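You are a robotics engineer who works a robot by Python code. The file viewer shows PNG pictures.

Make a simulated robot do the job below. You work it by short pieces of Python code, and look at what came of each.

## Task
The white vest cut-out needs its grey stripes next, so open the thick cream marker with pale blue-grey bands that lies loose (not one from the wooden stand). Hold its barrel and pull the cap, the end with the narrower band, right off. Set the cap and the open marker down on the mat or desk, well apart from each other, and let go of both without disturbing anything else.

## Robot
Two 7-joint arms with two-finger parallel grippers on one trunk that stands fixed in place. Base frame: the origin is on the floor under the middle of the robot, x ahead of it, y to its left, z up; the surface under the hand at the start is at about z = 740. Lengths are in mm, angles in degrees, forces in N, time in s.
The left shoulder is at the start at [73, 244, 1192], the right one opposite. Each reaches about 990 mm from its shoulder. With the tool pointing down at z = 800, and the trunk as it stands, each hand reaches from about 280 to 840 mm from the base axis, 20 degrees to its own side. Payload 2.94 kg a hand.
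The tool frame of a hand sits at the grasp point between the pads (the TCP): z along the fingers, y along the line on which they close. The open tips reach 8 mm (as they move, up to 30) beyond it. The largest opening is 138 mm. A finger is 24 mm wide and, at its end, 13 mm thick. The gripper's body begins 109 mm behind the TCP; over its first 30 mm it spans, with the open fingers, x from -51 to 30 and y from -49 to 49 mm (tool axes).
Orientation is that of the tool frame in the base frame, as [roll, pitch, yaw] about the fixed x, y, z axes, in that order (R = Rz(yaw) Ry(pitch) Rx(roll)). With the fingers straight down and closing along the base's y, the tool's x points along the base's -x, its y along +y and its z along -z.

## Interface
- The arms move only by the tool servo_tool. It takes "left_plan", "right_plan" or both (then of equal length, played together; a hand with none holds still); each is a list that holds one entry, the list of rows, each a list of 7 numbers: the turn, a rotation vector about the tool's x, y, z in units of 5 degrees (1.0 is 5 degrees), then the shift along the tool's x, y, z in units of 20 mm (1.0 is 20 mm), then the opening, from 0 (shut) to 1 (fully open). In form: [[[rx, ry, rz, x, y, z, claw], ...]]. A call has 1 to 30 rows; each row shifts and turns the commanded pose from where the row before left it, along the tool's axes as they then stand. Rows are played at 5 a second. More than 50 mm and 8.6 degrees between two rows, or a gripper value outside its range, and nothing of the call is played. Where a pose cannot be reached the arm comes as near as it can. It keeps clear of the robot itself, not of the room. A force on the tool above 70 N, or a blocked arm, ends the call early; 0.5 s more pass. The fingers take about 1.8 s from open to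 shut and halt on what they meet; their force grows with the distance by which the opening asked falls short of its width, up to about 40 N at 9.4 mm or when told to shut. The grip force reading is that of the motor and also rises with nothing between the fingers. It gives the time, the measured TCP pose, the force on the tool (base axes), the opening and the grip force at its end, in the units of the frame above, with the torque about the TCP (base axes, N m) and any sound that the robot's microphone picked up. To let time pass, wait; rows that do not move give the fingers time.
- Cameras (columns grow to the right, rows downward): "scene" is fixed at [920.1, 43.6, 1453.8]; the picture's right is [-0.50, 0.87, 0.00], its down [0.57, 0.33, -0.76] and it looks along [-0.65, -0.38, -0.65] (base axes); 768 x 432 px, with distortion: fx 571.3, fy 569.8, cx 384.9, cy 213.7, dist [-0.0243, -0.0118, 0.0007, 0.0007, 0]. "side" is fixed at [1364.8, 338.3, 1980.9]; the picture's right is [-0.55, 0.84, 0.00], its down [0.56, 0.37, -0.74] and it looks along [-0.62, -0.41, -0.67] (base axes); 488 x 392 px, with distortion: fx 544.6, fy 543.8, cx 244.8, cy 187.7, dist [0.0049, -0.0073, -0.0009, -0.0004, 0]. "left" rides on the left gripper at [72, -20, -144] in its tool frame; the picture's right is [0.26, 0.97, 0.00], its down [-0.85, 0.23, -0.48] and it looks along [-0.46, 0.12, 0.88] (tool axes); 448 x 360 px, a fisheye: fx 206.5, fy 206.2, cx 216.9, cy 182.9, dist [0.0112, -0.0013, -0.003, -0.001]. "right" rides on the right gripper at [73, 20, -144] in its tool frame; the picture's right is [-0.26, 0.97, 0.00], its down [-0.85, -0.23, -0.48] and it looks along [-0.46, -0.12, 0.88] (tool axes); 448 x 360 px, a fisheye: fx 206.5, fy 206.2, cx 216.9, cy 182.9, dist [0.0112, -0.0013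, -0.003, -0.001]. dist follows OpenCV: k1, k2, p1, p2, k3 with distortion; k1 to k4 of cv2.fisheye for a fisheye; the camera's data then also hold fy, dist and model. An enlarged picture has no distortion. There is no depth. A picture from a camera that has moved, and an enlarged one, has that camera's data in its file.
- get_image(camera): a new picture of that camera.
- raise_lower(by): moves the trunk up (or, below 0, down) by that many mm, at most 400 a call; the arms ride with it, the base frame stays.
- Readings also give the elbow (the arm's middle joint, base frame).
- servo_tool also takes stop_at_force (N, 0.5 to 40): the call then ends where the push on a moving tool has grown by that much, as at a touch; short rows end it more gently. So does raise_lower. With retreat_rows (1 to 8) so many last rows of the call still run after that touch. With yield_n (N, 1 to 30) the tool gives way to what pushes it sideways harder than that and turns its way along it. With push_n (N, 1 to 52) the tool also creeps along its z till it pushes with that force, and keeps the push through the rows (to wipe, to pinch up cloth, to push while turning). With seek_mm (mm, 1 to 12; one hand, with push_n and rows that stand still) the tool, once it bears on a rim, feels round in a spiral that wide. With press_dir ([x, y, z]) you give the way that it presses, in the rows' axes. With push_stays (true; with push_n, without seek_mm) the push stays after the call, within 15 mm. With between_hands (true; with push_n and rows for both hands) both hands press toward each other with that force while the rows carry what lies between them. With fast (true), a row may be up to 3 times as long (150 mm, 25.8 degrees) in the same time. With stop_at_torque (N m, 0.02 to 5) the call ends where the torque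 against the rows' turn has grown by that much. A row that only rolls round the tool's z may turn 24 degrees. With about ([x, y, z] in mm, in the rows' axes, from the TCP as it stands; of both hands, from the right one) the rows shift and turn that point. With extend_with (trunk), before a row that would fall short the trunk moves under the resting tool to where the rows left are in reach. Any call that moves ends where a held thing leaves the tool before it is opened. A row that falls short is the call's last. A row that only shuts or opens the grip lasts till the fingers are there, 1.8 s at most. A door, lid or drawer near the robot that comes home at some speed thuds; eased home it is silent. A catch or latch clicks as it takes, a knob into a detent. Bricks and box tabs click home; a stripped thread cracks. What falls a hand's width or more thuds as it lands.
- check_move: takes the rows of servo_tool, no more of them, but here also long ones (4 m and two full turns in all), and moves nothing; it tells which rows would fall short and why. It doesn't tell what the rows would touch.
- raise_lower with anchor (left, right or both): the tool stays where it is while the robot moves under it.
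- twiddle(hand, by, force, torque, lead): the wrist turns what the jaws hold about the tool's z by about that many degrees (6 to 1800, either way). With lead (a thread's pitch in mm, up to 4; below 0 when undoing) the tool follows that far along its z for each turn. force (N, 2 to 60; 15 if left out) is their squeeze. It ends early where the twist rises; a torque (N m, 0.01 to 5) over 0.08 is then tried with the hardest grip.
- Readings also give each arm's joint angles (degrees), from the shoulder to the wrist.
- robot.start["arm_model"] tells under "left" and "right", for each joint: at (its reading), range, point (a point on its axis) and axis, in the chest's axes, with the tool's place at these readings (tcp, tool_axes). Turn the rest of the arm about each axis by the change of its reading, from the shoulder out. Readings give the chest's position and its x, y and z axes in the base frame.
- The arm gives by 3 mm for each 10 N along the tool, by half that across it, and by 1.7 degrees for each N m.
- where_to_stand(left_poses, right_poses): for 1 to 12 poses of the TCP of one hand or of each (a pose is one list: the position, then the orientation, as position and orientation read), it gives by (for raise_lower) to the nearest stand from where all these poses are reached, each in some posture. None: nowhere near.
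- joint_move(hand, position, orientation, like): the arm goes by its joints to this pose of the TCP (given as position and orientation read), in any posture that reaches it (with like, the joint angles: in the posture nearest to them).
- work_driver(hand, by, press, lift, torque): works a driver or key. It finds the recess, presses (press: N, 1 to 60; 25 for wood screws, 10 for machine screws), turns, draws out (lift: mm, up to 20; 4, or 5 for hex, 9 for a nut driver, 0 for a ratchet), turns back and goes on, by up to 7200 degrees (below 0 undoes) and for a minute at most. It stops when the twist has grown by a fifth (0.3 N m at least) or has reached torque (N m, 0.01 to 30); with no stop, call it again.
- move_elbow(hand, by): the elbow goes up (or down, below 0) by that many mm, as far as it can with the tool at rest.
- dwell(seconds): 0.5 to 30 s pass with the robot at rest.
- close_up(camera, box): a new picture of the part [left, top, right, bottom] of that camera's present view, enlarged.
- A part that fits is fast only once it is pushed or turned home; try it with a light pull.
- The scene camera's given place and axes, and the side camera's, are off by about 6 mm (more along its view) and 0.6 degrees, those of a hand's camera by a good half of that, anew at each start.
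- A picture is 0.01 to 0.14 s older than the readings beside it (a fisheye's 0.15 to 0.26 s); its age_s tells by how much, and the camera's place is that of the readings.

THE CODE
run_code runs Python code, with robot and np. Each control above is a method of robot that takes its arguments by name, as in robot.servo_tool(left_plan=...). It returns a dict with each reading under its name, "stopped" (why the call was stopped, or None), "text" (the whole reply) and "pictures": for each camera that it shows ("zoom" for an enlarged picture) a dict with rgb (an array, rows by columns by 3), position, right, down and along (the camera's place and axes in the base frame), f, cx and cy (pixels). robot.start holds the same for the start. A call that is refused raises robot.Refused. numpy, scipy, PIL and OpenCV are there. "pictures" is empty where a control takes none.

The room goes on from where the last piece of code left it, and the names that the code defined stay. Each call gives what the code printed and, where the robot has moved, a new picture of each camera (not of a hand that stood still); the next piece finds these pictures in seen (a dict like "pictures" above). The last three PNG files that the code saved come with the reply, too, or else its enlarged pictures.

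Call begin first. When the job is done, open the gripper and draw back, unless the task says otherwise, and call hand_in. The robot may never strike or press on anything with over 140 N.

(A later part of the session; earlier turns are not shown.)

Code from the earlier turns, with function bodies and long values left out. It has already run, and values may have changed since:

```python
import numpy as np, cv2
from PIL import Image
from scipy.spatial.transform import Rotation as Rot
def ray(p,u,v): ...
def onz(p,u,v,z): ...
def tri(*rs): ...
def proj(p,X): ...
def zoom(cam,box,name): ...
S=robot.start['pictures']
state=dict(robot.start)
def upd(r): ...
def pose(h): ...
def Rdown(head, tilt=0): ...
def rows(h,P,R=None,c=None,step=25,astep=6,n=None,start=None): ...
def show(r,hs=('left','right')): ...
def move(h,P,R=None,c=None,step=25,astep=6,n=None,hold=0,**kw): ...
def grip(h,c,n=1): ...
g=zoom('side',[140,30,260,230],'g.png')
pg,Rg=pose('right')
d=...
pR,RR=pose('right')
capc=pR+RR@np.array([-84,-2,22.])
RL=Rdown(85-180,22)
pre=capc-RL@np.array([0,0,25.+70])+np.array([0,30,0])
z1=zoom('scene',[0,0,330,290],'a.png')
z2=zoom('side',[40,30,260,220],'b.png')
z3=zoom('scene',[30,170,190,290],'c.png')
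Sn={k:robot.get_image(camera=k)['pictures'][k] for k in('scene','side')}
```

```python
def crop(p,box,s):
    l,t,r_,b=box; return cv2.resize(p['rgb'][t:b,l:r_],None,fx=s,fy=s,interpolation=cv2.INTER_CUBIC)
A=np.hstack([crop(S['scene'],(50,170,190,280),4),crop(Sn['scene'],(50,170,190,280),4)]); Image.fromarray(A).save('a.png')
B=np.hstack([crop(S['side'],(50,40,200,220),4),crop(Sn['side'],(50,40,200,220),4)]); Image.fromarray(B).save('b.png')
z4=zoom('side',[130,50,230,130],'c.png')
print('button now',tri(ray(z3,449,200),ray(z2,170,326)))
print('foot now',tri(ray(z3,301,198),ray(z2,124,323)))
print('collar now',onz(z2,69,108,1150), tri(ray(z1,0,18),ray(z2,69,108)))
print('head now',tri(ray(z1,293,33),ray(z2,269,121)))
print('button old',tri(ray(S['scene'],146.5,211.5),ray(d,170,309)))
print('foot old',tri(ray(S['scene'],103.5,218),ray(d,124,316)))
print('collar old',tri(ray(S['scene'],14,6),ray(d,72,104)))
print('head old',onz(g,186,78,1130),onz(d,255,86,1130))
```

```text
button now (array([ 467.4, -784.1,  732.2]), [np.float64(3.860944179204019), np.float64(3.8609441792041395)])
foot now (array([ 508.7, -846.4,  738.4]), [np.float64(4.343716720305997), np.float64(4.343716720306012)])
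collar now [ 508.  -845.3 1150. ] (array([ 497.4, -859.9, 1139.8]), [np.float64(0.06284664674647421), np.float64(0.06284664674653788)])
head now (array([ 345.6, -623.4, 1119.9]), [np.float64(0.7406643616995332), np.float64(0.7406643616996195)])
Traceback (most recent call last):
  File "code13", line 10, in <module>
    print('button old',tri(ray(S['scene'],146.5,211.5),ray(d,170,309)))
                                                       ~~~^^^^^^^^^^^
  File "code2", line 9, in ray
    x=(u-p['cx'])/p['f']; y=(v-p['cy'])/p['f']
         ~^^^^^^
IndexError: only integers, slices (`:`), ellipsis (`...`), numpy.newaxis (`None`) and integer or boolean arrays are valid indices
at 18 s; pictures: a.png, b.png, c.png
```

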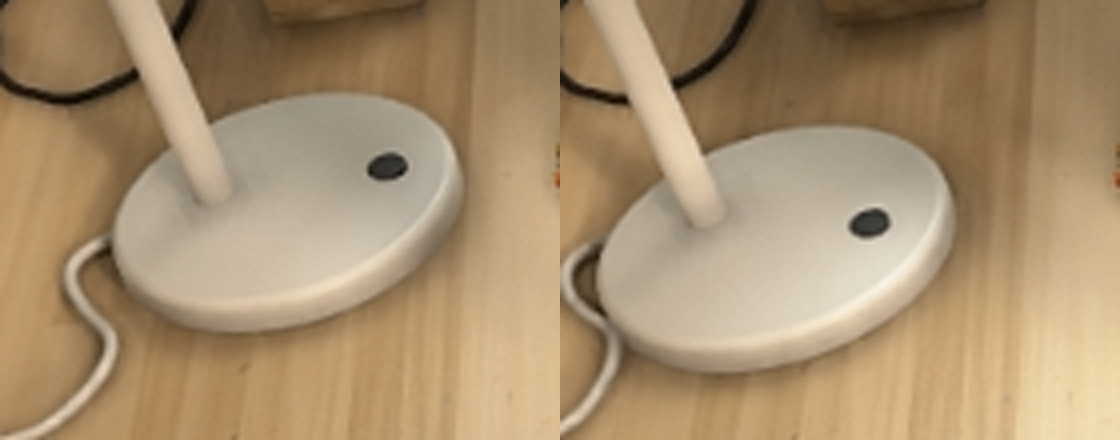

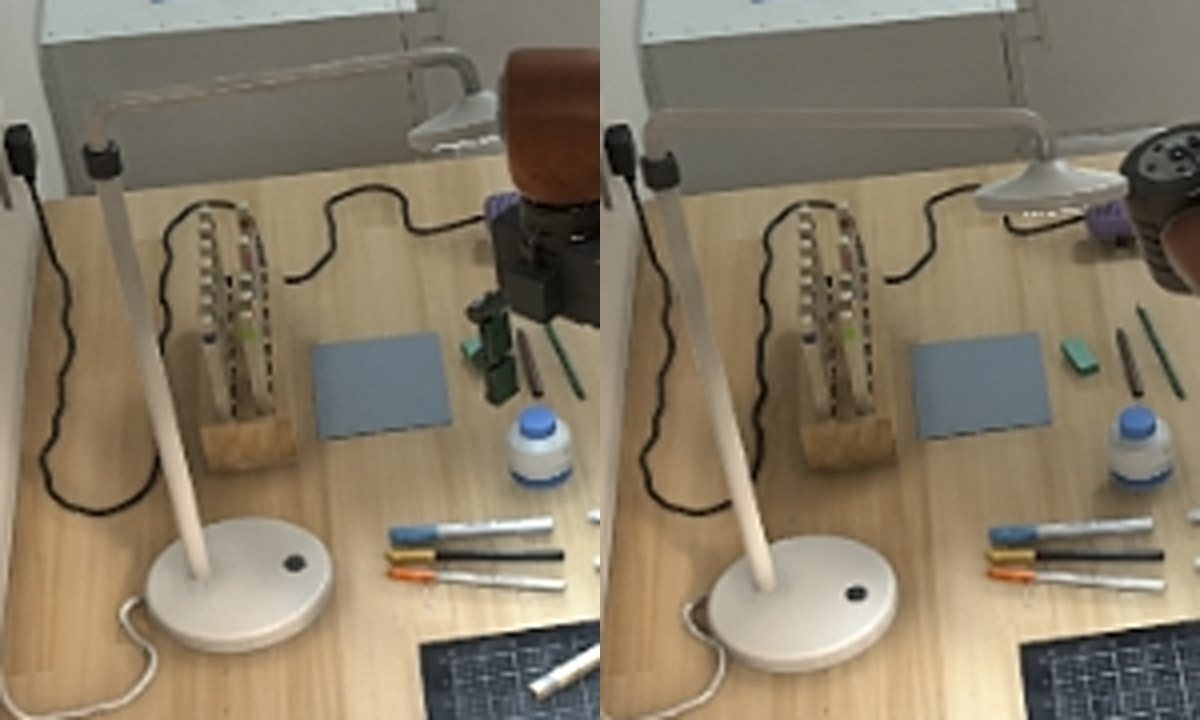

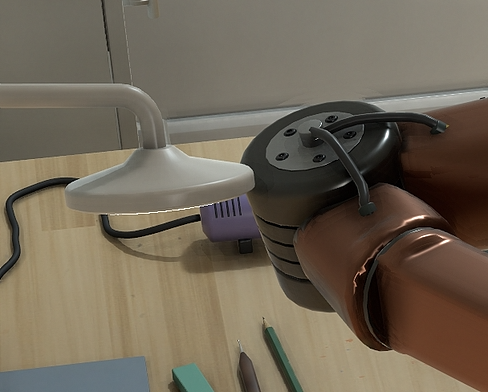

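```python
def cs(u,v,off=0): return (50+(u-off+.5)/4-.5,170+(v+.5)/4-.5)
def cd(u,v,off=0): return (50+(u-off+.5)/4-.5,40+(v+.5)/4-.5)
for zz in (765,):
    bo=onz(S['scene'],*cs(387,167),zz); fo=onz(S['scene'],*cs(213,195),zz)
    bn=onz(S['scene'],*cs(869,223,560),zz); fn=onz(S['scene'],*cs(708,217,560),zz)
    print('old',bo,fo,'new',bn,fn)
    print('centre shift',(bn+fn-bo-fo)/2,'turn',np.degrees(np.arctan2(*(bn-fn)[1::-1])-np.arctan2(*(bo-fo)[1::-1])))
    bo=onz(S['side'],*cd(294,563),zz); fo=onz(S['side'],*cd(201,575),zz)
    bn=onz(S['side'],*cd(856,594,600),zz); fn=onz(S['side'],*cd(765,586,600),zz)
    print('old',bo,fo,'new',bn,fn)
    print('centre shift',(bn+fn-bo-fo)/2,'turn',np.degrees(np.arctan2(*(bn-fn)[1::-1])-np.arctan2(*(bo-fo)[1::-1])))
co=onz(S['side'],*cd(102,160),1145); cn=onz(S['side'],*cd(659,170,600),1145); print('collar',co,cn,cn-co)
ho=onz(g,186,78,1120); hn=onz(z4,160,185,1120); print('head',ho,hn,hn-ho)
print('arm heading',np.degrees(np.arctan2(*(ho-co)[1::-1])),np.degrees(np.arctan2(*(hn-cn)[1::-1])))
print('head radius',np.linalg.norm(onz(z4,66,190,1120)-onz(z4,254,178,1120))/2)
```

```text
old [ 447.2 -741.7  765. ] [ 501.6 -796.6  765. ] new [ 492.6 -742.5  765. ] [ 527.  -810.1  765. ]
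centre shift [35.4 -7.1  0. ] turn -17.864899797046434
old [ 441.1 -760.3  765. ] [ 495.2 -814.8  765. ] new [ 487.4 -759.9  765. ] [ 521.7 -830.   765. ]
centre shift [36.4 -7.4  0. ] turn -18.705170956873076
collar [ 475.8 -839.3 1145. ] [ 502.8 -855.  1145. ] [ 26.9 -15.7   0. ]
head [ 247.1 -672.1 1120. ] [ 339.7 -625.4 1120. ] [92.6 46.6  0. ]
arm heading 143.82587783170297 125.39002285119037
head radius 56.41463211029008
at 18 s; pictures: none, as the robot has not moved
```

```python
AM=robot.start['arm_model']
def chest(): return np.array(state['chest position'],float),np.array(state['chest axes'],float).T
print(chest())
def fk(h,q,ch=None):
    m=AM[h]; T=np.eye(4); pts=[];axs=[]
    for i in range(7):
        a=np.array(m['axis'][i],float);a/=np.linalg.norm(a);p=np.array(m['point'][i],float)
        pts.append(T[:3,:3]@p+T[:3,3]);axs.append(T[:3,:3]@a)
        Ri=Rot.from_rotvec(a*np.radians(q[i]-m['at'][i])).as_matrix()
        Ti=np.eye(4);Ti[:3,:3]=Ri;Ti[:3,3]=p-Ri@p
        T=T@Ti
    tcp=T[:3,:3]@np.array(m['tcp'])+T[:3,3]; Rt=T[:3,:3]@np.array(m['tool_axes']).T
    c0,Rc=ch if ch is not None else chest()
    return c0+Rc@tcp,Rc@Rt,np.array([c0+Rc@p for p in pts]),np.array([Rc@a for a in axs])
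for tr in (False,True):
    c0=np.array(state['chest position']);Rc=np.array(state['chest axes']); Rc=Rc.T if tr else Rc
    P,R,pts,axs=fk('right',state['right_joint angles'],(c0,Rc))
    print(tr,P,Rot.from_matrix(R).as_euler('xyz',degrees=True),pts[3])
```

```text
(array([  29.8,   -1.5, 1178.8]), array([[ 1. , -0. ,  0.1],
       [ 0. ,  1. , -0. ],
       [-0.1,  0. ,  1. ]]))
False [ 492.  -249.8  957.8] [-169.9    1.1  -94.6] [ 273.2 -555.8 1135.1]
True [ 447.7 -249.6  882.2] [-179.7    0.3  -94.7] [ 262.4 -555.7 1093.9]
at 18 s; pictures: none, as the robot has not moved
```

```python
from scipy.optimize import least_squares
q0=np.array(state['right_joint angles'])
P0,R0,pts,axs=fk('right',q0)
print(pts);print(np.round(axs,2).tolist())
def ik(h,P,R,q0,ez=None,ch=None,w=0.02):
    def res(q):
        p,Rr,pt,_=fk(h,q,ch)
        out=[*(p-P),*(300*Rot.from_matrix(R.T@Rr).as_rotvec()),*(w*(q-q0))]
        if ez is not None: out.append(0.3*(pt[3][2]-ez))
        return out
    rg=np.array(AM[h]['range'])
    s=least_squares(res,np.clip(q0,rg[:,0]+.6,rg[:,1]-.6),bounds=(rg[:,0]+.5,rg[:,1]-.5))
    return s.x,np.linalg.norm(s.fun[:6])
def segd(a,b,X):
    X=np.atleast_2d(X);t=np.clip((X-a)@(b-a)/((b-a)@(b-a)),0,1); return np.linalg.norm(X-(a+t[:,None]*(b-a)),axis=1)
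def lamp_pts(foot,hd):
    u=np.array([np.cos(np.radians(hd)),np.sin(np.radians(hd)),0]); f=np.array([foot[0],foot[1],0.])
    hc=f+u*283
    ring=[hc+[57*np.cos(a),57*np.sin(a),1120] for a in np.linspace(0,6.283,24,endpoint=False)]
    arm=[f+u*s+[0,0,1195] for s in np.linspace(0,283,15)]+[hc+[0,0,z] for z in(1140,1170)]
    pole=[f+[0,0,z] for z in np.linspace(900,1195,12)]
    return np.array(ring+arm+pole)
LP=lamp_pts((503,-855),125.4)
def clear(q,LP,ch=None):
    P,R,pt,ax=fk('right',q,ch)
    return dict(up=segd(pt[1],pt[3],LP).min(),el=segd(pt[3]-ax[3]*45,pt[3]+ax[3]*45,LP).min(),fore=segd(pt[3],pt[5],LP).min(),wr=segd(pt[5],P-R[:,2]*109,LP).min())
for ez in (1200,1150,1120,1093,1070,1040,1010,980,950):
    q,err=ik('right',P0,R0,q0,ez)
    print(ez,q,round(err,1),fk('right',q)[2][3],{k:round(v) for k,v in clear(q,LP).items()})
```

```text
[[  49.4 -176.1 1177.2]
 [  65.8 -247.9 1182.4]
 [ 116.4 -344.7 1156.2]
 [ 262.4 -555.7 1093.9]
 [ 321.6 -457.6 1104.4]
 [ 446.2 -250.8 1139.2]
 [ 446.5 -250.5 1084.2]]
[[0.03, -0.96, 0.29], [-0.74, -0.22, -0.64], [0.45, -0.86, -0.23], [0.14, -0.19, 0.97], [0.26, 0.95, 0.15], [0.96, -0.27, 0.0], [0.01, 0.0, -1.0]]
1200 [ 69.2  77.2 -70.8 138.5  82.9 -80.1  -8.2] 0.0 [ 275.6 -560.7 1199.9] {'up': 86, 'el': 50, 'fore': 86, 'wr': 332}
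1150 [ 57.   73.4 -56.  138.1  81.4 -88.6  -9.2] 0.0 [ 269.1 -562.8 1150. ] {'up': 47, 'el': 40, 'fore': 47, 'wr': 332}
1120 [ 51.1  70.3 -48.6 137.8  80.2 -93.7 -10. ] 0.0 [ 265.4 -560.2 1120. ] {'up': 41, 'el': 40, 'fore': 41, 'wr': 332}
1093 [ 46.7  67.1 -42.8 137.6  79.  -98.3 -10.7] 0.0 [ 262.3 -555.5 1093. ] {'up': 54, 'el': 39, 'fore': 54, 'wr': 332}
1070 [  43.4   64.1  -38.4  137.4   77.8 -102.2  -11.5] 0.0 [ 259.7 -549.4 1070. ] {'up': 72, 'el': 41, 'fore': 72, 'wr': 332}
1040 [  39.7   59.8  -33.3  137.1   76.  -107.5  -12.6] 0.0 [ 256.4 -538.7 1040. ] {'up': 101, 'el': 60, 'fore': 101, 'wr': 332}
1010 [  36.7   55.1  -28.7  136.9   73.8 -113.   -14. ] 0.0 [ 253.2 -524.2 1010. ] {'up': 133, 'el': 90, 'fore': 130, 'wr': 332}
980 [  35.3   53.4  -27.1  136.9   72.6 -114.5  -14.8] 2.3 [ 250.1 -519.   998.6] {'up': 146, 'el': 102, 'fore': 142, 'wr': 330}
950 [  34.5   52.9  -26.5  136.9   71.9 -114.5  -15.4] 5.5 [ 247.1 -518.1  994.2] {'up': 151, 'el': 107, 'fore': 146, 'wr': 328}
at 18 s; pictures: none, as the robot has not moved
```

```python
r=upd(robot.move_elbow(hand='right',by=-35)); show(r,('right',))
if 'leant' not in r['text']:
    r=upd(robot.move_elbow(hand='right',by=-40)); show(r,('right',))
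z5=zoom('side',[40,30,260,220],'b.png')
z6=zoom('scene',[0,0,330,290],'a.png')
```

```text
t 18.3 stopped None
right ('position', [448.4, -249.4, 882.8]) ('orientation', [-179.8, 0.4, -94.8]) ('force', [0.5, 0.0, 0.0]) ('moment', [-0.03, -0.01, 0.01]) ('grip_width', 15.6) ('grip_force', 34.0) ('joint angles', [42.7, 63.3, -37.2, 137.4, 77.7, -103.4, -11.6]) ('elbow', [259.9, -549.6, 1063.6])
t 19.2 stopped None
right ('position', [448.3, -249.2, 882.6]) ('orientation', [-179.8, 0.4, -94.7]) ('force', [0.5, -0.1, -0.4]) ('moment', [-0.01, -0.01, -0.02]) ('grip_width', 15.6) ('grip_force', 33.3) ('joint angles', [38.6, 58.2, -31.7, 137.0, 75.3, -109.4, -13.0]) ('elbow', [256.6, -531.6, 1029.7])
at 19 s; pictures: scene, side, b.png, a.png
```

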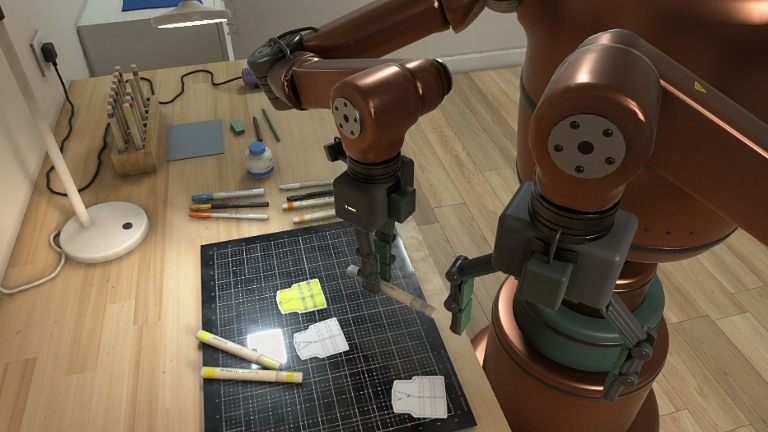

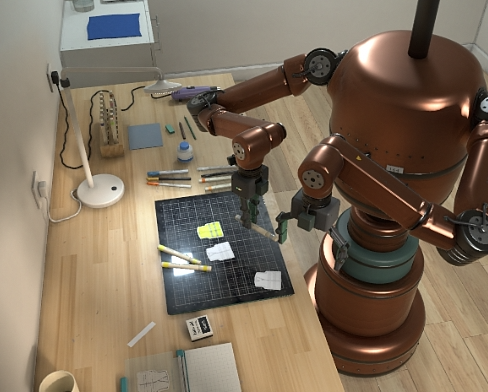

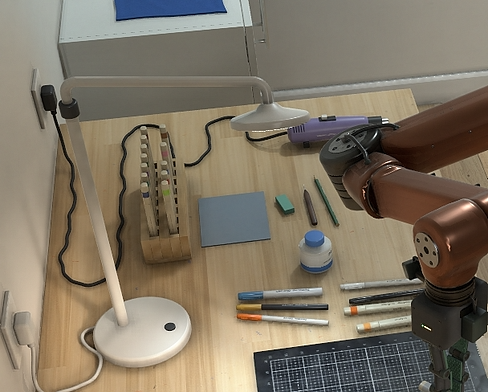

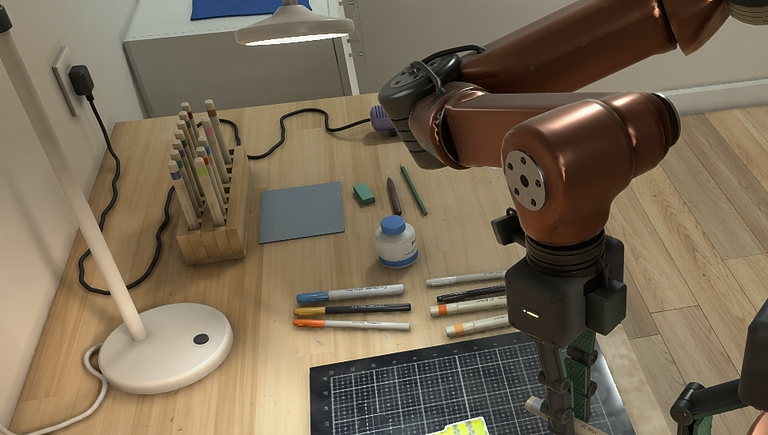

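```python
pR,RR=pose('right')
hd=np.degrees(np.arctan2(-RR[1,0],-RR[0,0])); print(hd)
RL=Rdown(hd-180,22)
rw=rows('left',[485,-30,975],RL,0.33,step=15,astep=6)
print(len(rw),robot.check_move(left_plan=[rw])['text'])
r=move('left',[485,-30,975],RL,0.33,step=15,astep=6,hold=1)
show(r,('right',)); print(r['chest position'])
```

```text
85.3
17 every row is in reach
t 23.1 stopped None
left ('position', [486.7, -30.2, 975.3]) ('orientation', [-179.9, 22.0, 85.0]) ('force', [0.4, -0.4, 0.1]) ('moment', [-0.01, 0.0, -0.02]) ('grip_width', 44.9) ('grip_force', 0.2) ('joint angles', [72.4, 42.5, -52.6, 123.2, 87.6, -84.3, -3.5]) ('elbow', [407.7, 401.2, 1118.8])
  > left joints allow a turn about the tool's z of: [160.0, -170.0]
t 23.1 stopped None
right ('position', [448.4, -249.3, 882.5]) ('orientation', [-179.7, 0.4, -94.7]) ('force', [0.2, 0.8, -0.1]) ('moment', [0.0, 0.01, 0.0]) ('grip_width', 15.6) ('grip_force', 34.0) ('joint angles', [38.5, 58.2, -31.8, 136.9, 75.1, -109.2, -13.1]) ('elbow', [258.8, -533.8, 1031.4])
  > left joints allow a turn about the tool's z of: [160.0, -170.0]
[30.7, -0.8, 1178.6]
at 23 s; pictures: scene, left, side
```

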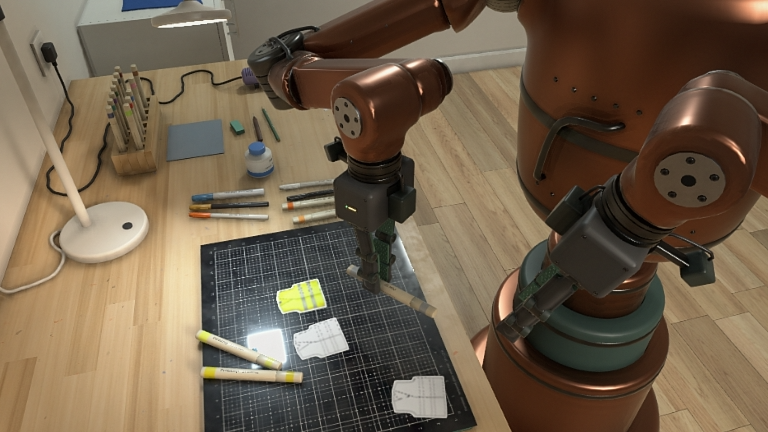

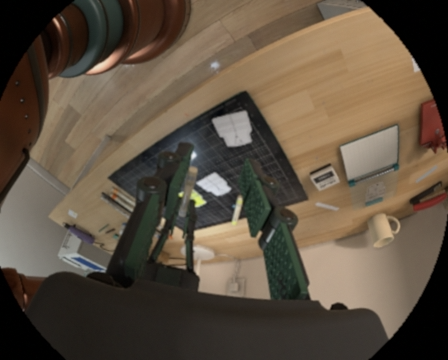

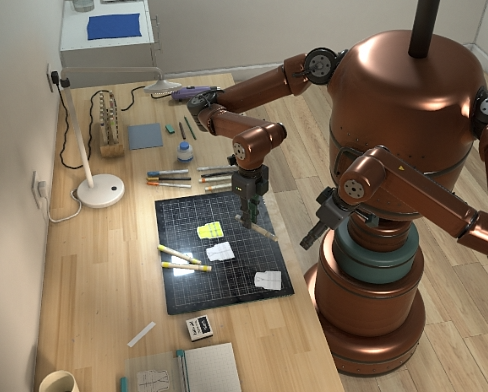

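```python
pR,RR=pose('right')
ax=-RR[:,0]
capc=pR+RR@np.array([-84,0,22.]); print(capc,ax)
tgt=capc-RL[:,2]*24
print(tgt,robot.check_move(left_plan=[rows('left',tgt,RL)])['text'])
r=move('left',tgt+ax*45+[0,0,30],RL,step=15,hold=2)
l1=zoom('left',[150,110,300,260],'a.png')
s1=zoom('scene',[335,230,495,350],'b.png')
r1=zoom('right',[150,100,310,260],'c.png')
```

```text
[ 455.4 -165.4  861.1] [0.1 1.  0. ]
[ 456.1 -156.5  883.3] every row is in reach
t 25.3 stopped None
left ('position', [461.6, -111.9, 914.1]) ('orientation', [-179.7, 21.8, 85.6]) ('force', [-0.2, 0.4, -0.5]) ('moment', [0.0, -0.03, -0.01]) ('grip_width', 44.9) ('grip_force', 0.1) ('joint angles', [71.6, 30.6, -61.6, 119.3, 75.8, -81.2, 3.5]) ('elbow', [423.7, 333.8, 1077.5])
  > left joints allow a turn about the tool's z of: [180.0, -180.0]
at 25 s; pictures: scene, left, side, a.png, b.png, c.png
```

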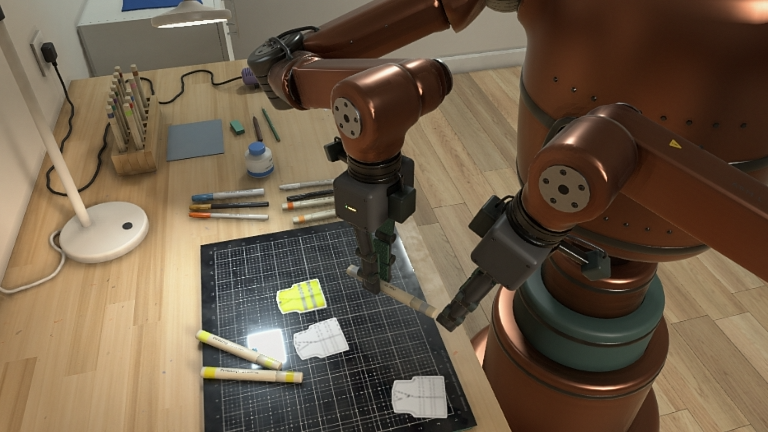

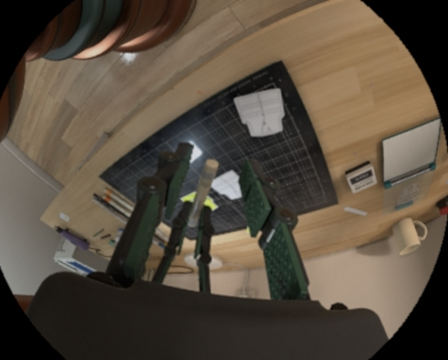

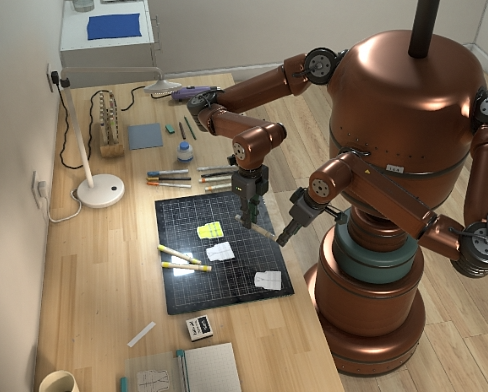

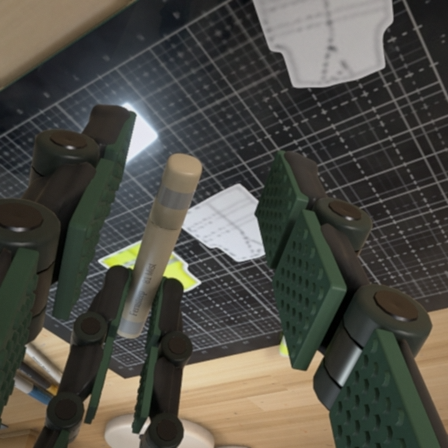

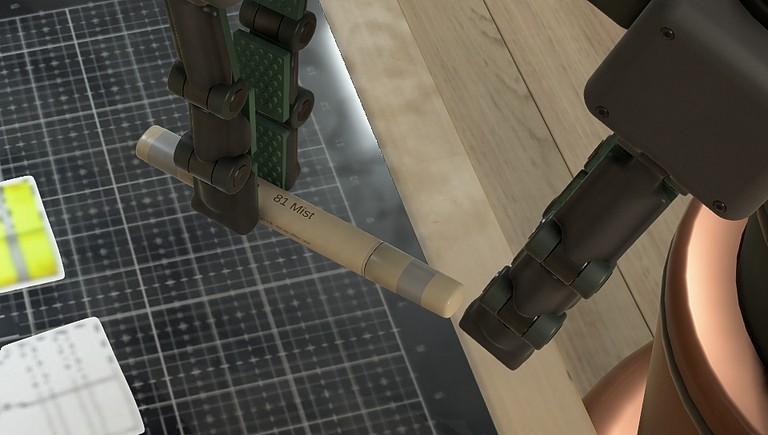

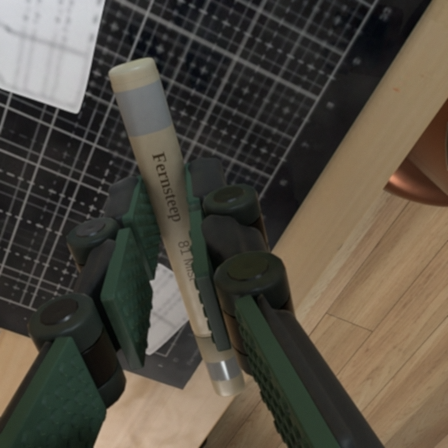

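```python
pR,RR=pose('right'); pL,RLm=pose('left')
X,er=tri(ray(l1,184,166),ray(r1,231,393)); print('cap end',X,er,RR.T@(X-pR),RLm.T@(X-pL))
X,er=tri(ray(l1,131,331),ray(r1,132,68)); print('butt',X,er,RR.T@(X-pR),RLm.T@(X-pL))
for nm,xt in (('end',-101),('seam',-64.5),('butt',49.5)):
    Y=pR+RR@np.array([xt,0,22.]); print(nm,'left',proj(l1,Y),'right',proj(r1,Y),'scene',proj(s1,Y))
for sx in (-12,12):
    for sy in (-1,1):
        print('Ltip',sx,sy,proj(l1,pL+RLm@np.array([sx,sy*22.5,27])),proj(s1,pL+RLm@np.array([sx,sy*30,27])),' Rtip',proj(l1,pR+RR@np.array([sx,sy*8,29])),proj(s1,pR+RR@np.array([sx,sy*15,29])))
```

```text
cap end [ 459.2 -148.8  858.5] [np.float64(2.9146159687197675), np.float64(2.9146159687197315)] [-100.7   -2.5   24.9] [-13.7   0.8  65.4]
butt [ 447.5 -294.4  859. ] [np.float64(1.7179528737882435), np.float64(1.7179528737883354)] [45.4 -2.7 23.4] [-149.5    0.6  119.1]
end left [184.2 171.5] right [243.5 395.6] scene [451.6 271.3]
seam left [165.9 225. ] right [224.9 333. ] scene [368.6 229.1]
butt left [127.9 336. ] right [141.2  51.7] scene [129.8 107.7]
Ltip -12 -1 [125.  192.6] [532.6 183.1]  Rtip [162.3 276.7] [232.8 207.2]
Ltip -12 1 [250.4 222.7] [448.2 289.6]  Rtip [133.2 269.9] [276.9 160.6]
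Ltip 12 -1 [140.1 127.9] [584.5 225.5]  Rtip [154.  298.8] [183.  181.3]
Ltip 12 1 [272.5 161.7] [502.3 334.7]  Rtip [126.4 292.5] [227.7 135.8]
at 25 s; pictures: none, as the robot has not moved
```

```python
capc=pR+RR@np.array([-86,0,22.5])
RL=RR@Rot.from_euler('z',180,degrees=True).as_matrix()@Rot.from_euler('y',-22,degrees=True).as_matrix()
print(np.round(RL,2).tolist(),np.round(Rdown(hd-180,22),2).tolist())
assert np.degrees(np.linalg.norm(Rot.from_matrix(RL.T@Rdown(hd-180,22)).as_rotvec()))<2
tgt=capc-RL[:,2]*23; print(tgt)
r=move('left',tgt,RL,step=6,hold=1,stop_at_force=6)
show(r,('right',))
l2=zoom('left',[150,110,300,260],'a.png')
s2=zoom('scene',[335,230,495,350],'b.png')
r2=zoom('right',[170,160,290,280],'c.png')
```

```text
[[0.08, 1.0, -0.03], [0.93, -0.08, -0.37], [-0.37, 0.01, -0.93]] [[0.08, 1.0, -0.03], [0.92, -0.08, -0.37], [-0.37, 0.0, -0.93]]
[ 456.2 -154.8  882.2]
t 27.9 stopped None
left ('position', [454.0, -155.3, 879.3]) ('orientation', [179.5, 21.4, 85.2]) ('force', [-0.3, -0.1, 0.5]) ('moment', [-0.01, -0.01, 0.0]) ('grip_width', 44.9) ('grip_force', 0.1) ('joint angles', [71.2, 24.1, -66.1, 114.6, 69.9, -79.2, 5.0]) ('elbow', [422.8, 291.7, 1058.9])
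  > left joints allow a turn about the tool's z of: [180.0, -190.0]
t 27.9 stopped None
right ('position', [448.4, -249.4, 882.5]) ('orientation', [-179.7, 0.4, -94.7]) ('force', [0.4, -0.1, -0.8]) ('moment', [0.02, -0.03, 0.0]) ('grip_width', 15.6) ('grip_force', 33.6) ('joint angles', [38.5, 58.2, -31.8, 136.9, 75.1, -109.2, -13.1]) ('elbow', [258.8, -533.8, 1031.4])
  > left joints allow a turn about the tool's z of: [180.0, -190.0]
at 28 s; pictures: scene, left, side, a.png, b.png, c.png
```

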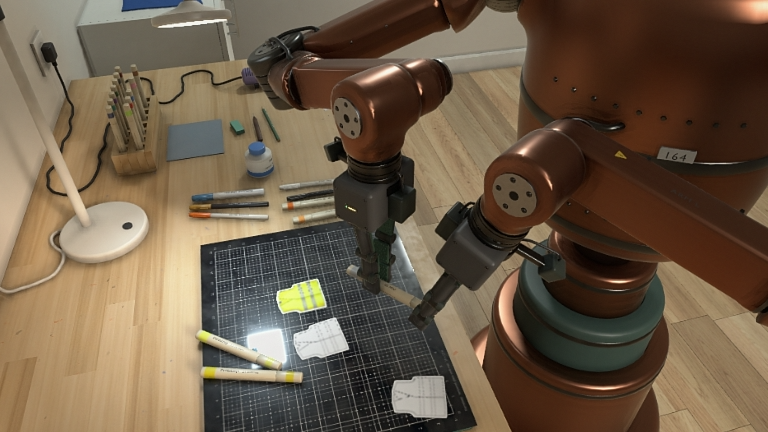

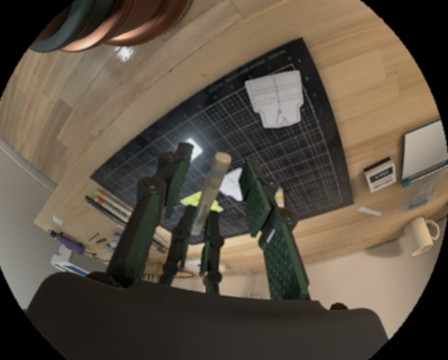

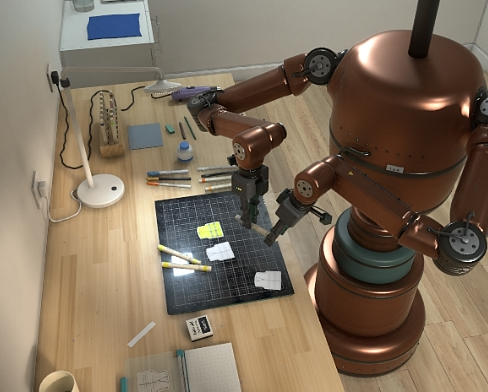

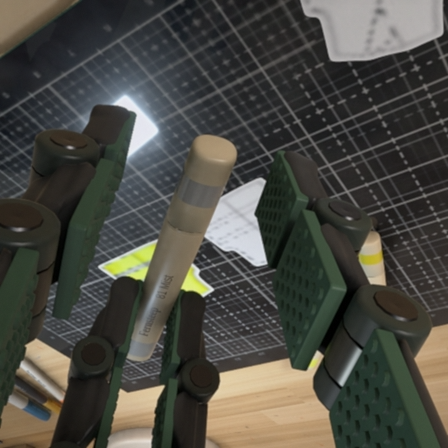

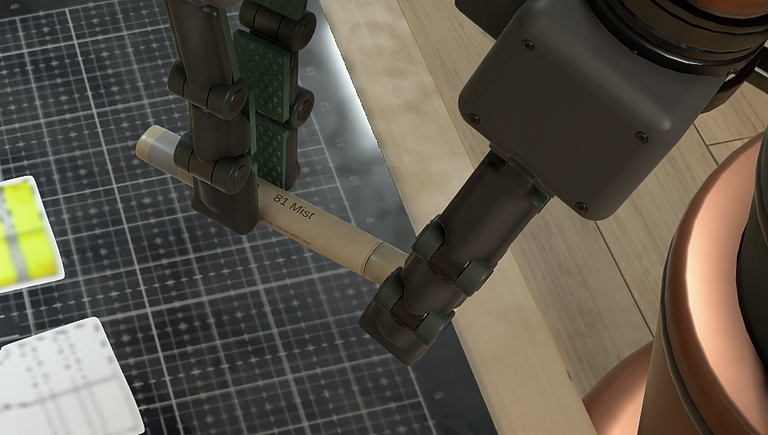

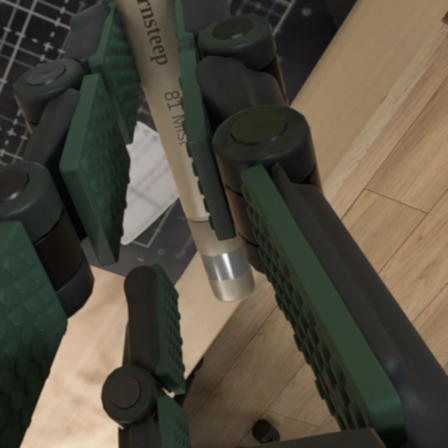

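```python
r=move('left',tgt+[0,0,-0.5],RL,c=0.17,n=2,hold=3)
pL,RLm=pose('left');pR,RR=pose('right')
print('cap centre in left tool',RLm.T@(pR+RR@np.array([-86,0,22.5])-pL))
l2=zoom('left',[170,125,270,225],'a.png')
s2=zoom('scene',[380,270,460,340],'b.png')
r2=zoom('right',[190,200,270,280],'c.png')
```

```text
t 28.9 stopped None
left ('position', [455.5, -153.4, 882.3]) ('orientation', [179.6, 22.1, 85.4]) ('force', [-0.4, 0.4, 0.6]) ('moment', [-0.01, 0.0, 0.01]) ('grip_width', 23.3) ('grip_force', 0.2) ('joint angles', [71.1, 24.5, -65.6, 114.7, 70.3, -78.9, 4.5]) ('elbow', [420.2, 296.4, 1062.2])
  > left joints allow a turn about the tool's z of: [180.0, -190.0]
cap centre in left tool [-1.1  0.7 23.9]
at 29 s; pictures: scene, left, side, a.png, b.png, c.png
```

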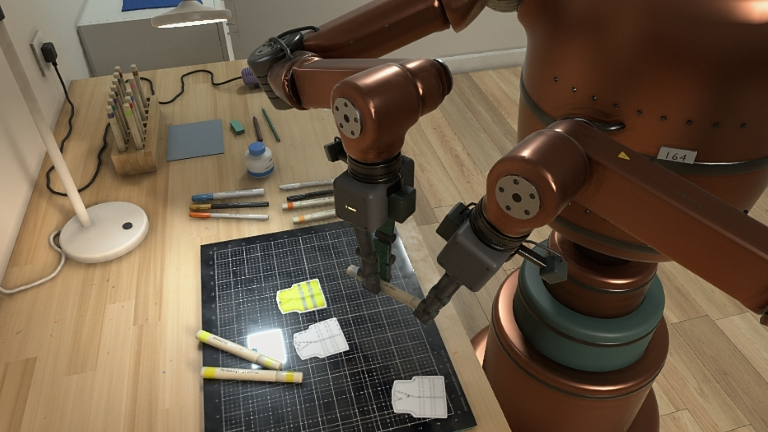

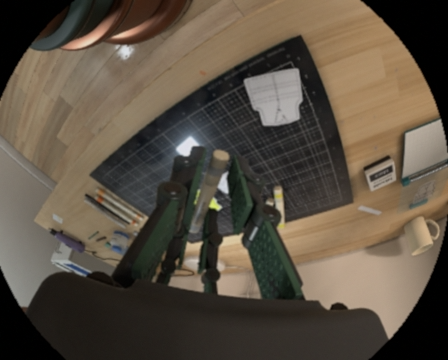

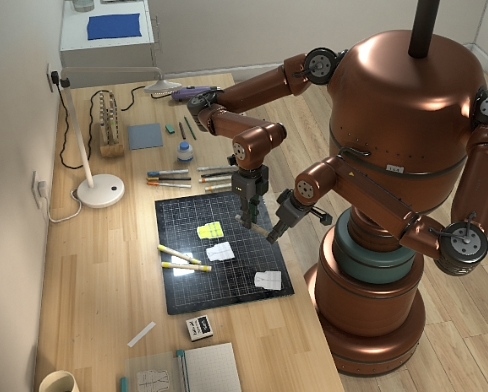

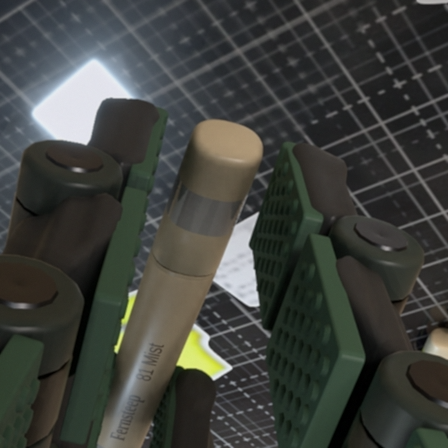

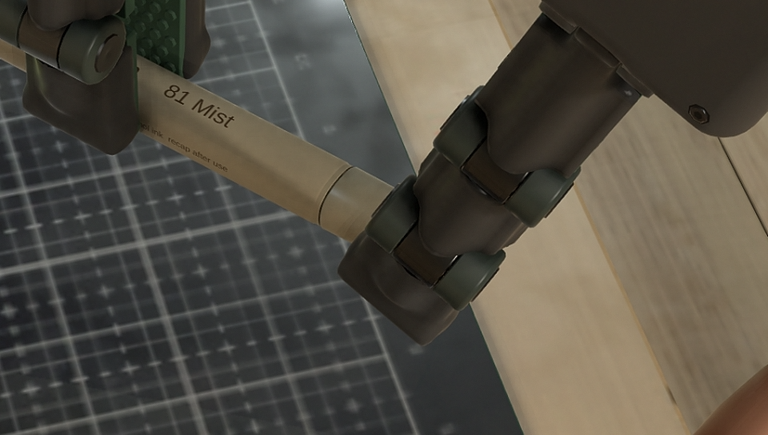

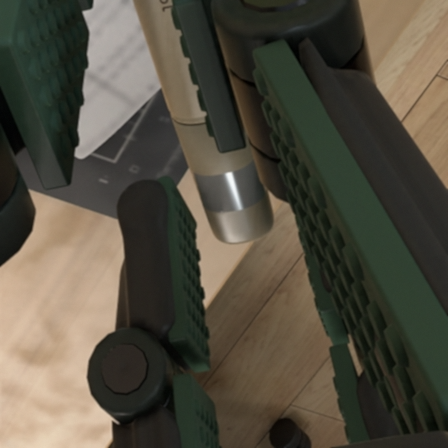

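```python
pL,RLm=pose('left')
r=move('left',pL+RLm@np.array([-1.0,0.3,1.6]),None,n=1,hold=1)
r=grip('left',0.09,2)
r=grip('left',0.0,4); show(r,('right',))
pL,RLm=pose('left');pR,RR=pose('right')
print('cap centre in left tool',RLm.T@(pR+RR@np.array([-86,0,22.5])-pL))
l2=zoom('left',[170,125,270,225],'a.png')
s2=zoom('scene',[380,270,460,340],'b.png')
```

```text
t 29.5 stopped None
left ('position', [456.6, -155.7, 882.2]) ('orientation', [179.6, 22.1, 85.4]) ('force', [-0.2, 0.8, -0.1]) ('moment', [-0.01, 0.01, 0.01]) ('grip_width', 23.3) ('grip_force', 0.0) ('joint angles', [71.1, 24.3, -65.7, 114.5, 70.3, -78.9, 4.5]) ('elbow', [419.1, 291.5, 1062.9])
  > left joints allow a turn about the tool's z of: [180.0, -190.0]
t 30.2 stopped None
left ('position', [457.1, -155.9, 881.8]) ('orientation', [179.6, 22.1, 85.4]) ('force', [-0.1, 0.6, 0.1]) ('moment', [0.03, -0.03, -0.01]) ('grip_width', 14.7) ('grip_force', 8.1) ('joint angles', [71.1, 24.2, -65.7, 114.3, 70.3, -78.9, 4.5]) ('elbow', [421.7, 292.5, 1062.3])
  > left joints allow a turn about the tool's z of: [180.0, -190.0]
t 31.6 stopped None
left ('position', [456.9, -155.9, 882.2]) ('orientation', [179.7, 22.0, 85.3]) ('force', [2.2, -0.1, -0.1]) ('moment', [0.02, -0.05, 0.03]) ('grip_width', 14.7) ('grip_force', 36.7) ('joint angles', [71.2, 24.2, -65.7, 114.4, 70.3, -79.0, 4.6]) ('elbow', [421.7, 292.5, 1062.3])
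  > left joints allow a turn about the tool's z of: [180.0, -190.0]
t 31.6 stopped None
right ('position', [448.3, -249.3, 882.8]) ('orientation', [-179.8, 0.4, -94.7]) ('force', [-2.0, -0.6, 0.3]) ('moment', [0.02, 0.04, 0.09]) ('grip_width', 14.9) ('grip_force', 33.7) ('joint angles', [38.5, 58.2, -31.8, 136.9, 75.2, -109.2, -13.3]) ('elbow', [258.8, -533.8, 1031.4])
  > left joints allow a turn about the tool's z of: [180.0, -190.0]
cap centre in left tool [ 0.9 -1.  22.6]
at 32 s; pictures: scene, left, side, a.png, b.png
```

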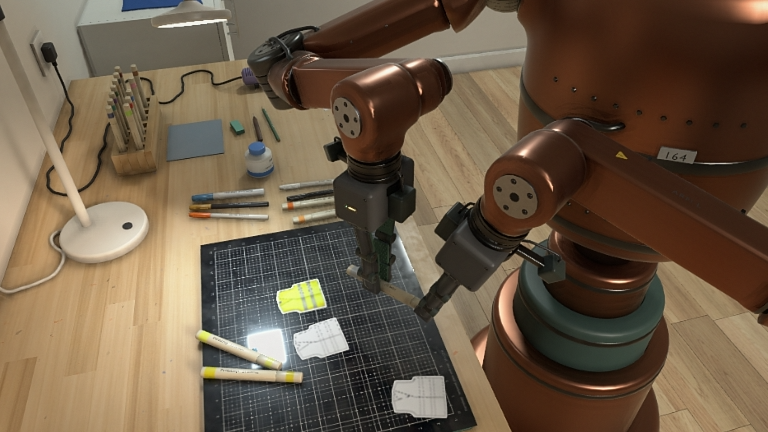

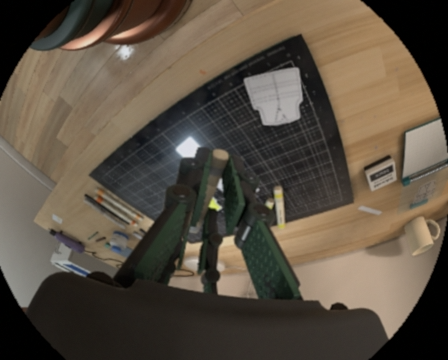

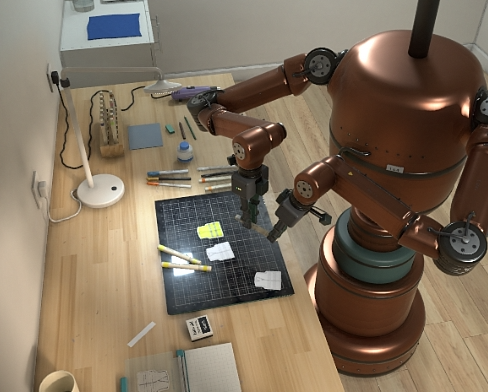

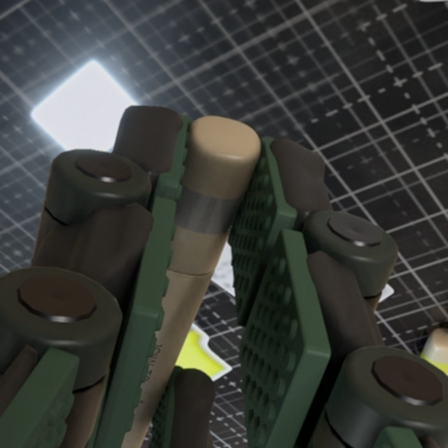

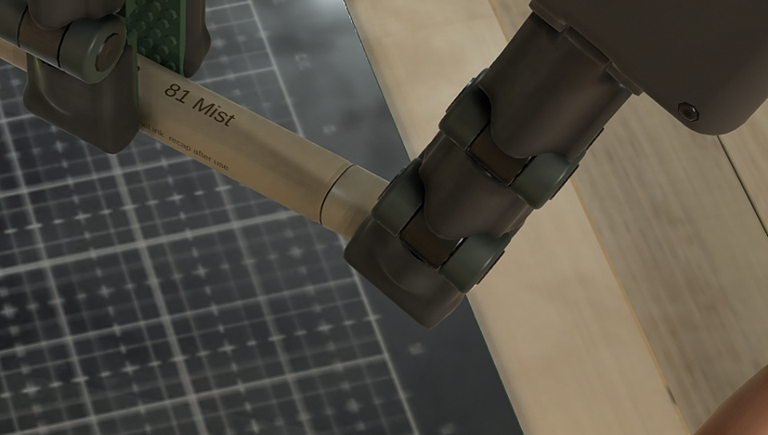

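```python
ax=-RR[:,0]
pL0,RL0=pose('left')
for k in range(4):
    pL,RLm=pose('left')
    s=RLm.T@(ax*2.0)/20
    r=upd(robot.servo_tool(left_plan=[[[0,0,0,*map(float,s),0.0]]*2]))
    print(k,r['stopped'],r['left_position'],r['left_force'],r['right_position'],r['right_force'],r['left_grip_width'],r['right_grip_width'],[l for l in r['text'].split('\n') if not l.startswith(('left_','right_','time_s','chest','trunk','left joints'))])
    if r['stopped'] or np.linalg.norm(r['left_force'])>40: break
l2=zoom('left',[170,125,270,225],'a.png')
s2=zoom('scene',[340,250,470,345],'b.png')
```

```text
0 None [457.1, -152.9, 882.9] [1.1, -4.7, 0.4] [449.5, -246.7, 882.4] [-1.3, 4.5, 1.1] 14.7 14.9 []
1 None [457.8, -144.8, 881.4] [1.3, 0.0, 0.4] [450.0, -248.5, 882.1] [-1.2, 1.7, 0.2] 14.7 14.9 ['heard: pop']
2 None [456.9, -141.8, 881.9] [0.9, -0.2, 0.7] [449.8, -248.8, 882.1] [-0.2, -0.7, 0.4] 14.7 14.9 []
3 None [457.7, -139.5, 882.6] [0.8, -0.1, -0.1] [450.0, -248.7, 881.9] [0.4, -0.1, -0.8] 14.7 14.9 []
at 35 s; pictures: scene, left, side, a.png, b.png
```

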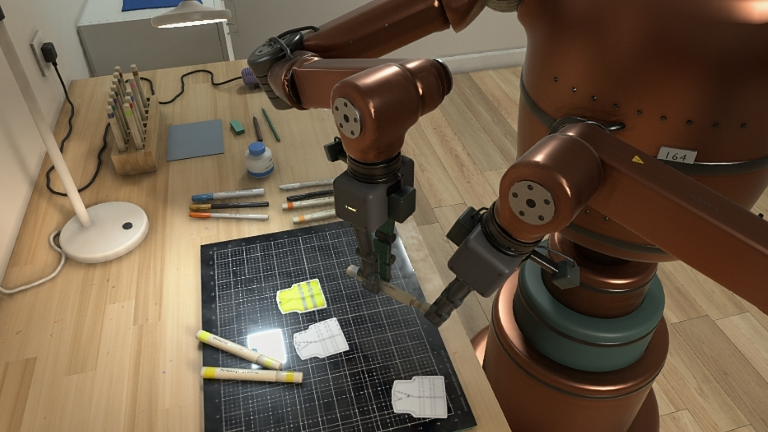

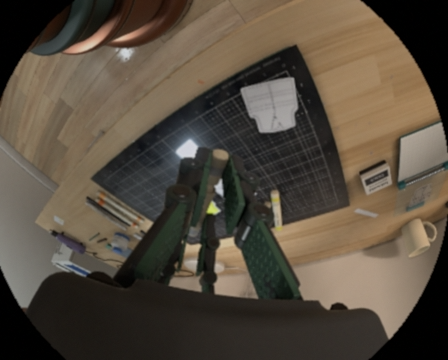

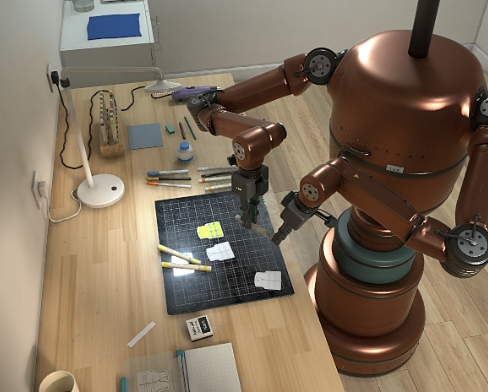

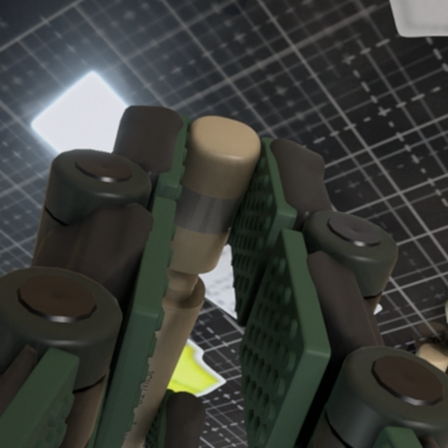

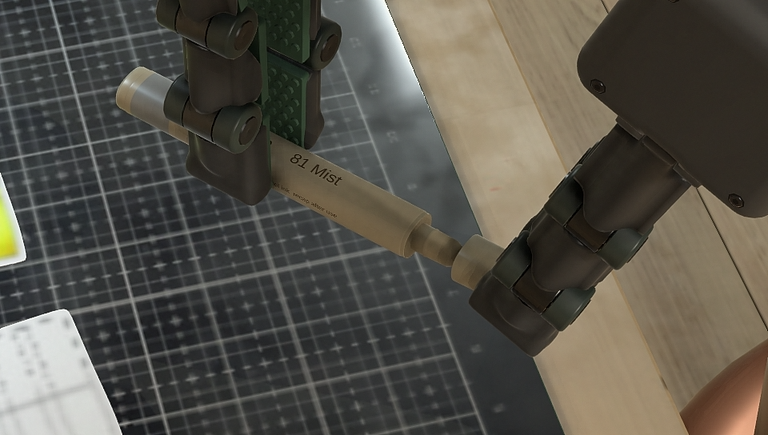

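```python
pL,RLm=pose('left')
r=move('left',pL+ax*30,None,step=5)
pL,RLm=pose('left')
r=move('left',pL+ax*50,None,step=12,hold=1)
show(r,('right',))
s2=zoom('scene',[335,240,515,370],'b.png')
l2=zoom('left',[130,60,330,260],'a.png')
r2=zoom('right',[150,20,370,240],'c.png')
```

```text
t 36.7 stopped None
left ('position', [460.6, -108.5, 881.8]) ('orientation', [179.6, 22.1, 85.2]) ('force', [-0.2, -0.6, 0.3]) ('moment', [0.03, -0.03, 0.0]) ('grip_width', 14.7) ('grip_force', 35.4) ('joint angles', [68.8, 30.7, -64.2, 119.4, 71.7, -79.0, 2.5]) ('elbow', [416.3, 338.0, 1063.7])
  > left joints allow a turn about the tool's z of: [180.0, -190.0]
t 38.1 stopped None
left ('position', [464.2, -61.2, 882.5]) ('orientation', [179.6, 22.2, 85.2]) ('force', [0.2, 0.6, 0.4]) ('moment', [-0.03, -0.01, 0.04]) ('grip_width', 14.7) ('grip_force', 36.3) ('joint angles', [66.1, 37.5, -62.4, 123.5, 73.6, -78.4, -0.8]) ('elbow', [397.6, 382.0, 1066.6])
  > left joints allow a turn about the tool's z of: [170.0, -190.0]
t 38.1 stopped None
right ('position', [449.9, -248.4, 882.0]) ('orientation', [-179.7, 0.3, -94.7]) ('force', [0.5, -0.2, -1.3]) ('moment', [-0.03, 0.0, 0.03]) ('grip_width', 14.9) ('grip_force', 34.1) ('joint angles', [38.5, 58.2, -31.8, 136.9, 75.1, -109.2, -13.1]) ('elbow', [258.8, -533.8, 1031.4])
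  > left joints allow a turn about the tool's z of: [170.0, -190.0]
at 38 s; pictures: scene, left, side, b.png, a.png, c.png
```

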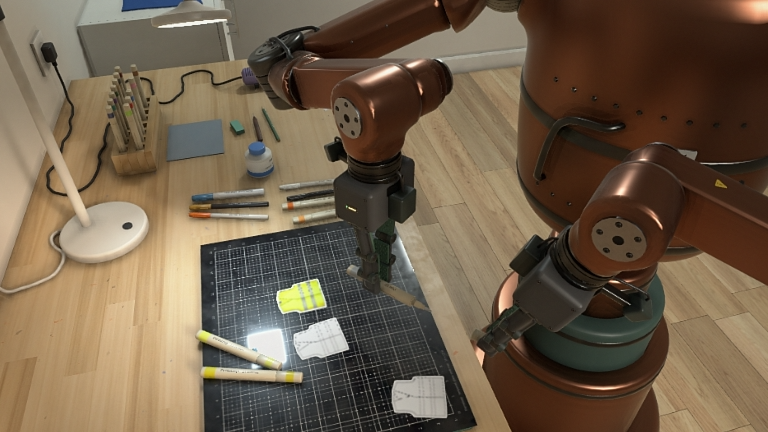

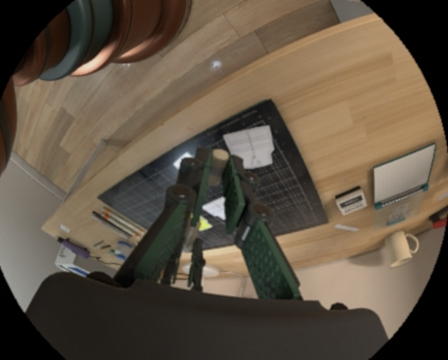

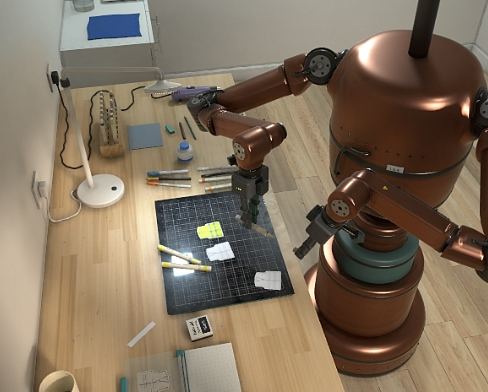

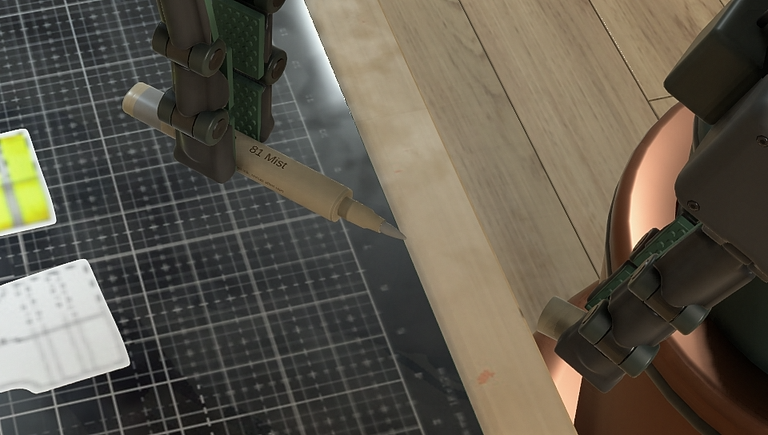

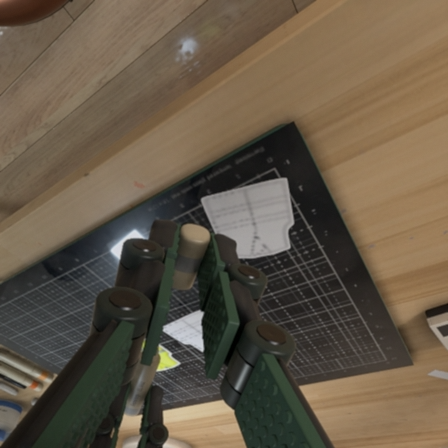

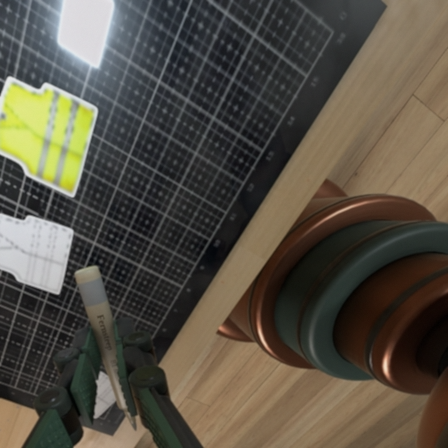

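```python
def ortho(p,x0,x1,y0,y1,z=749,s=1.3):
    xs=np.arange(x1,x0,-1/s); ys=np.arange(y1,y0,-1/s)
    Xg,Yg=np.meshgrid(xs,ys,indexing='ij')
    X=np.stack([Xg,Yg,np.full_like(Xg,z)],-1).reshape(-1,3)-p['position']
    cc=np.stack([X@p['right'],X@p['down'],X@p['along']],-1)
    K=np.array([[p['f'],0,p['cx']],[0,p.get('fy',p['f']),p['cy']],[0,0,1.]])
    if p.get('model')=='fisheye': uv=cv2.fisheye.projectPoints(cc.reshape(-1,1,3),np.zeros(3),np.zeros(3),K,np.array(p['dist']).reshape(4,1))[0]
    else: uv=cv2.projectPoints(cc,np.zeros(3),np.zeros(3),K,np.array(p.get('dist',np.zeros(5))))[0]
    uv=uv.reshape(*Xg.shape,2).astype(np.float32)
    im=cv2.remap(p['rgb'],uv[...,0],uv[...,1],cv2.INTER_CUBIC)
    for x in range(int(np.ceil(x0/100))*100,int(x1),100):
        v=int((x1-x)*s); cv2.line(im,(0,v),(im.shape[1],v),(255,0,0),1); cv2.putText(im,str(x),(2,v-2),0,.45,(255,0,0),1)
    for y in range(int(np.ceil(y0/100))*100,int(y1),100):
        u=int((y1-y)*s); cv2.line(im,(u,0),(u,im.shape[0]),(255,0,0),1); cv2.putText(im,str(y),(u+2,12),0,.45,(255,0,0),1)
    return im
Image.fromarray(ortho(robot.get_image(camera='right')['pictures']['right'],150,820,-700,50,s=1.1)).save('a.png')
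Image.fromarray(ortho(S['left'],150,820,-700,50,s=1.1)).save('b.png')
Image.fromarray(ortho(robot.get_image(camera='scene')['pictures']['scene'],100,820,-1000,0,s=1.0)).save('c.png')
```

```text
at 38 s; pictures: a.png, b.png, c.png
```

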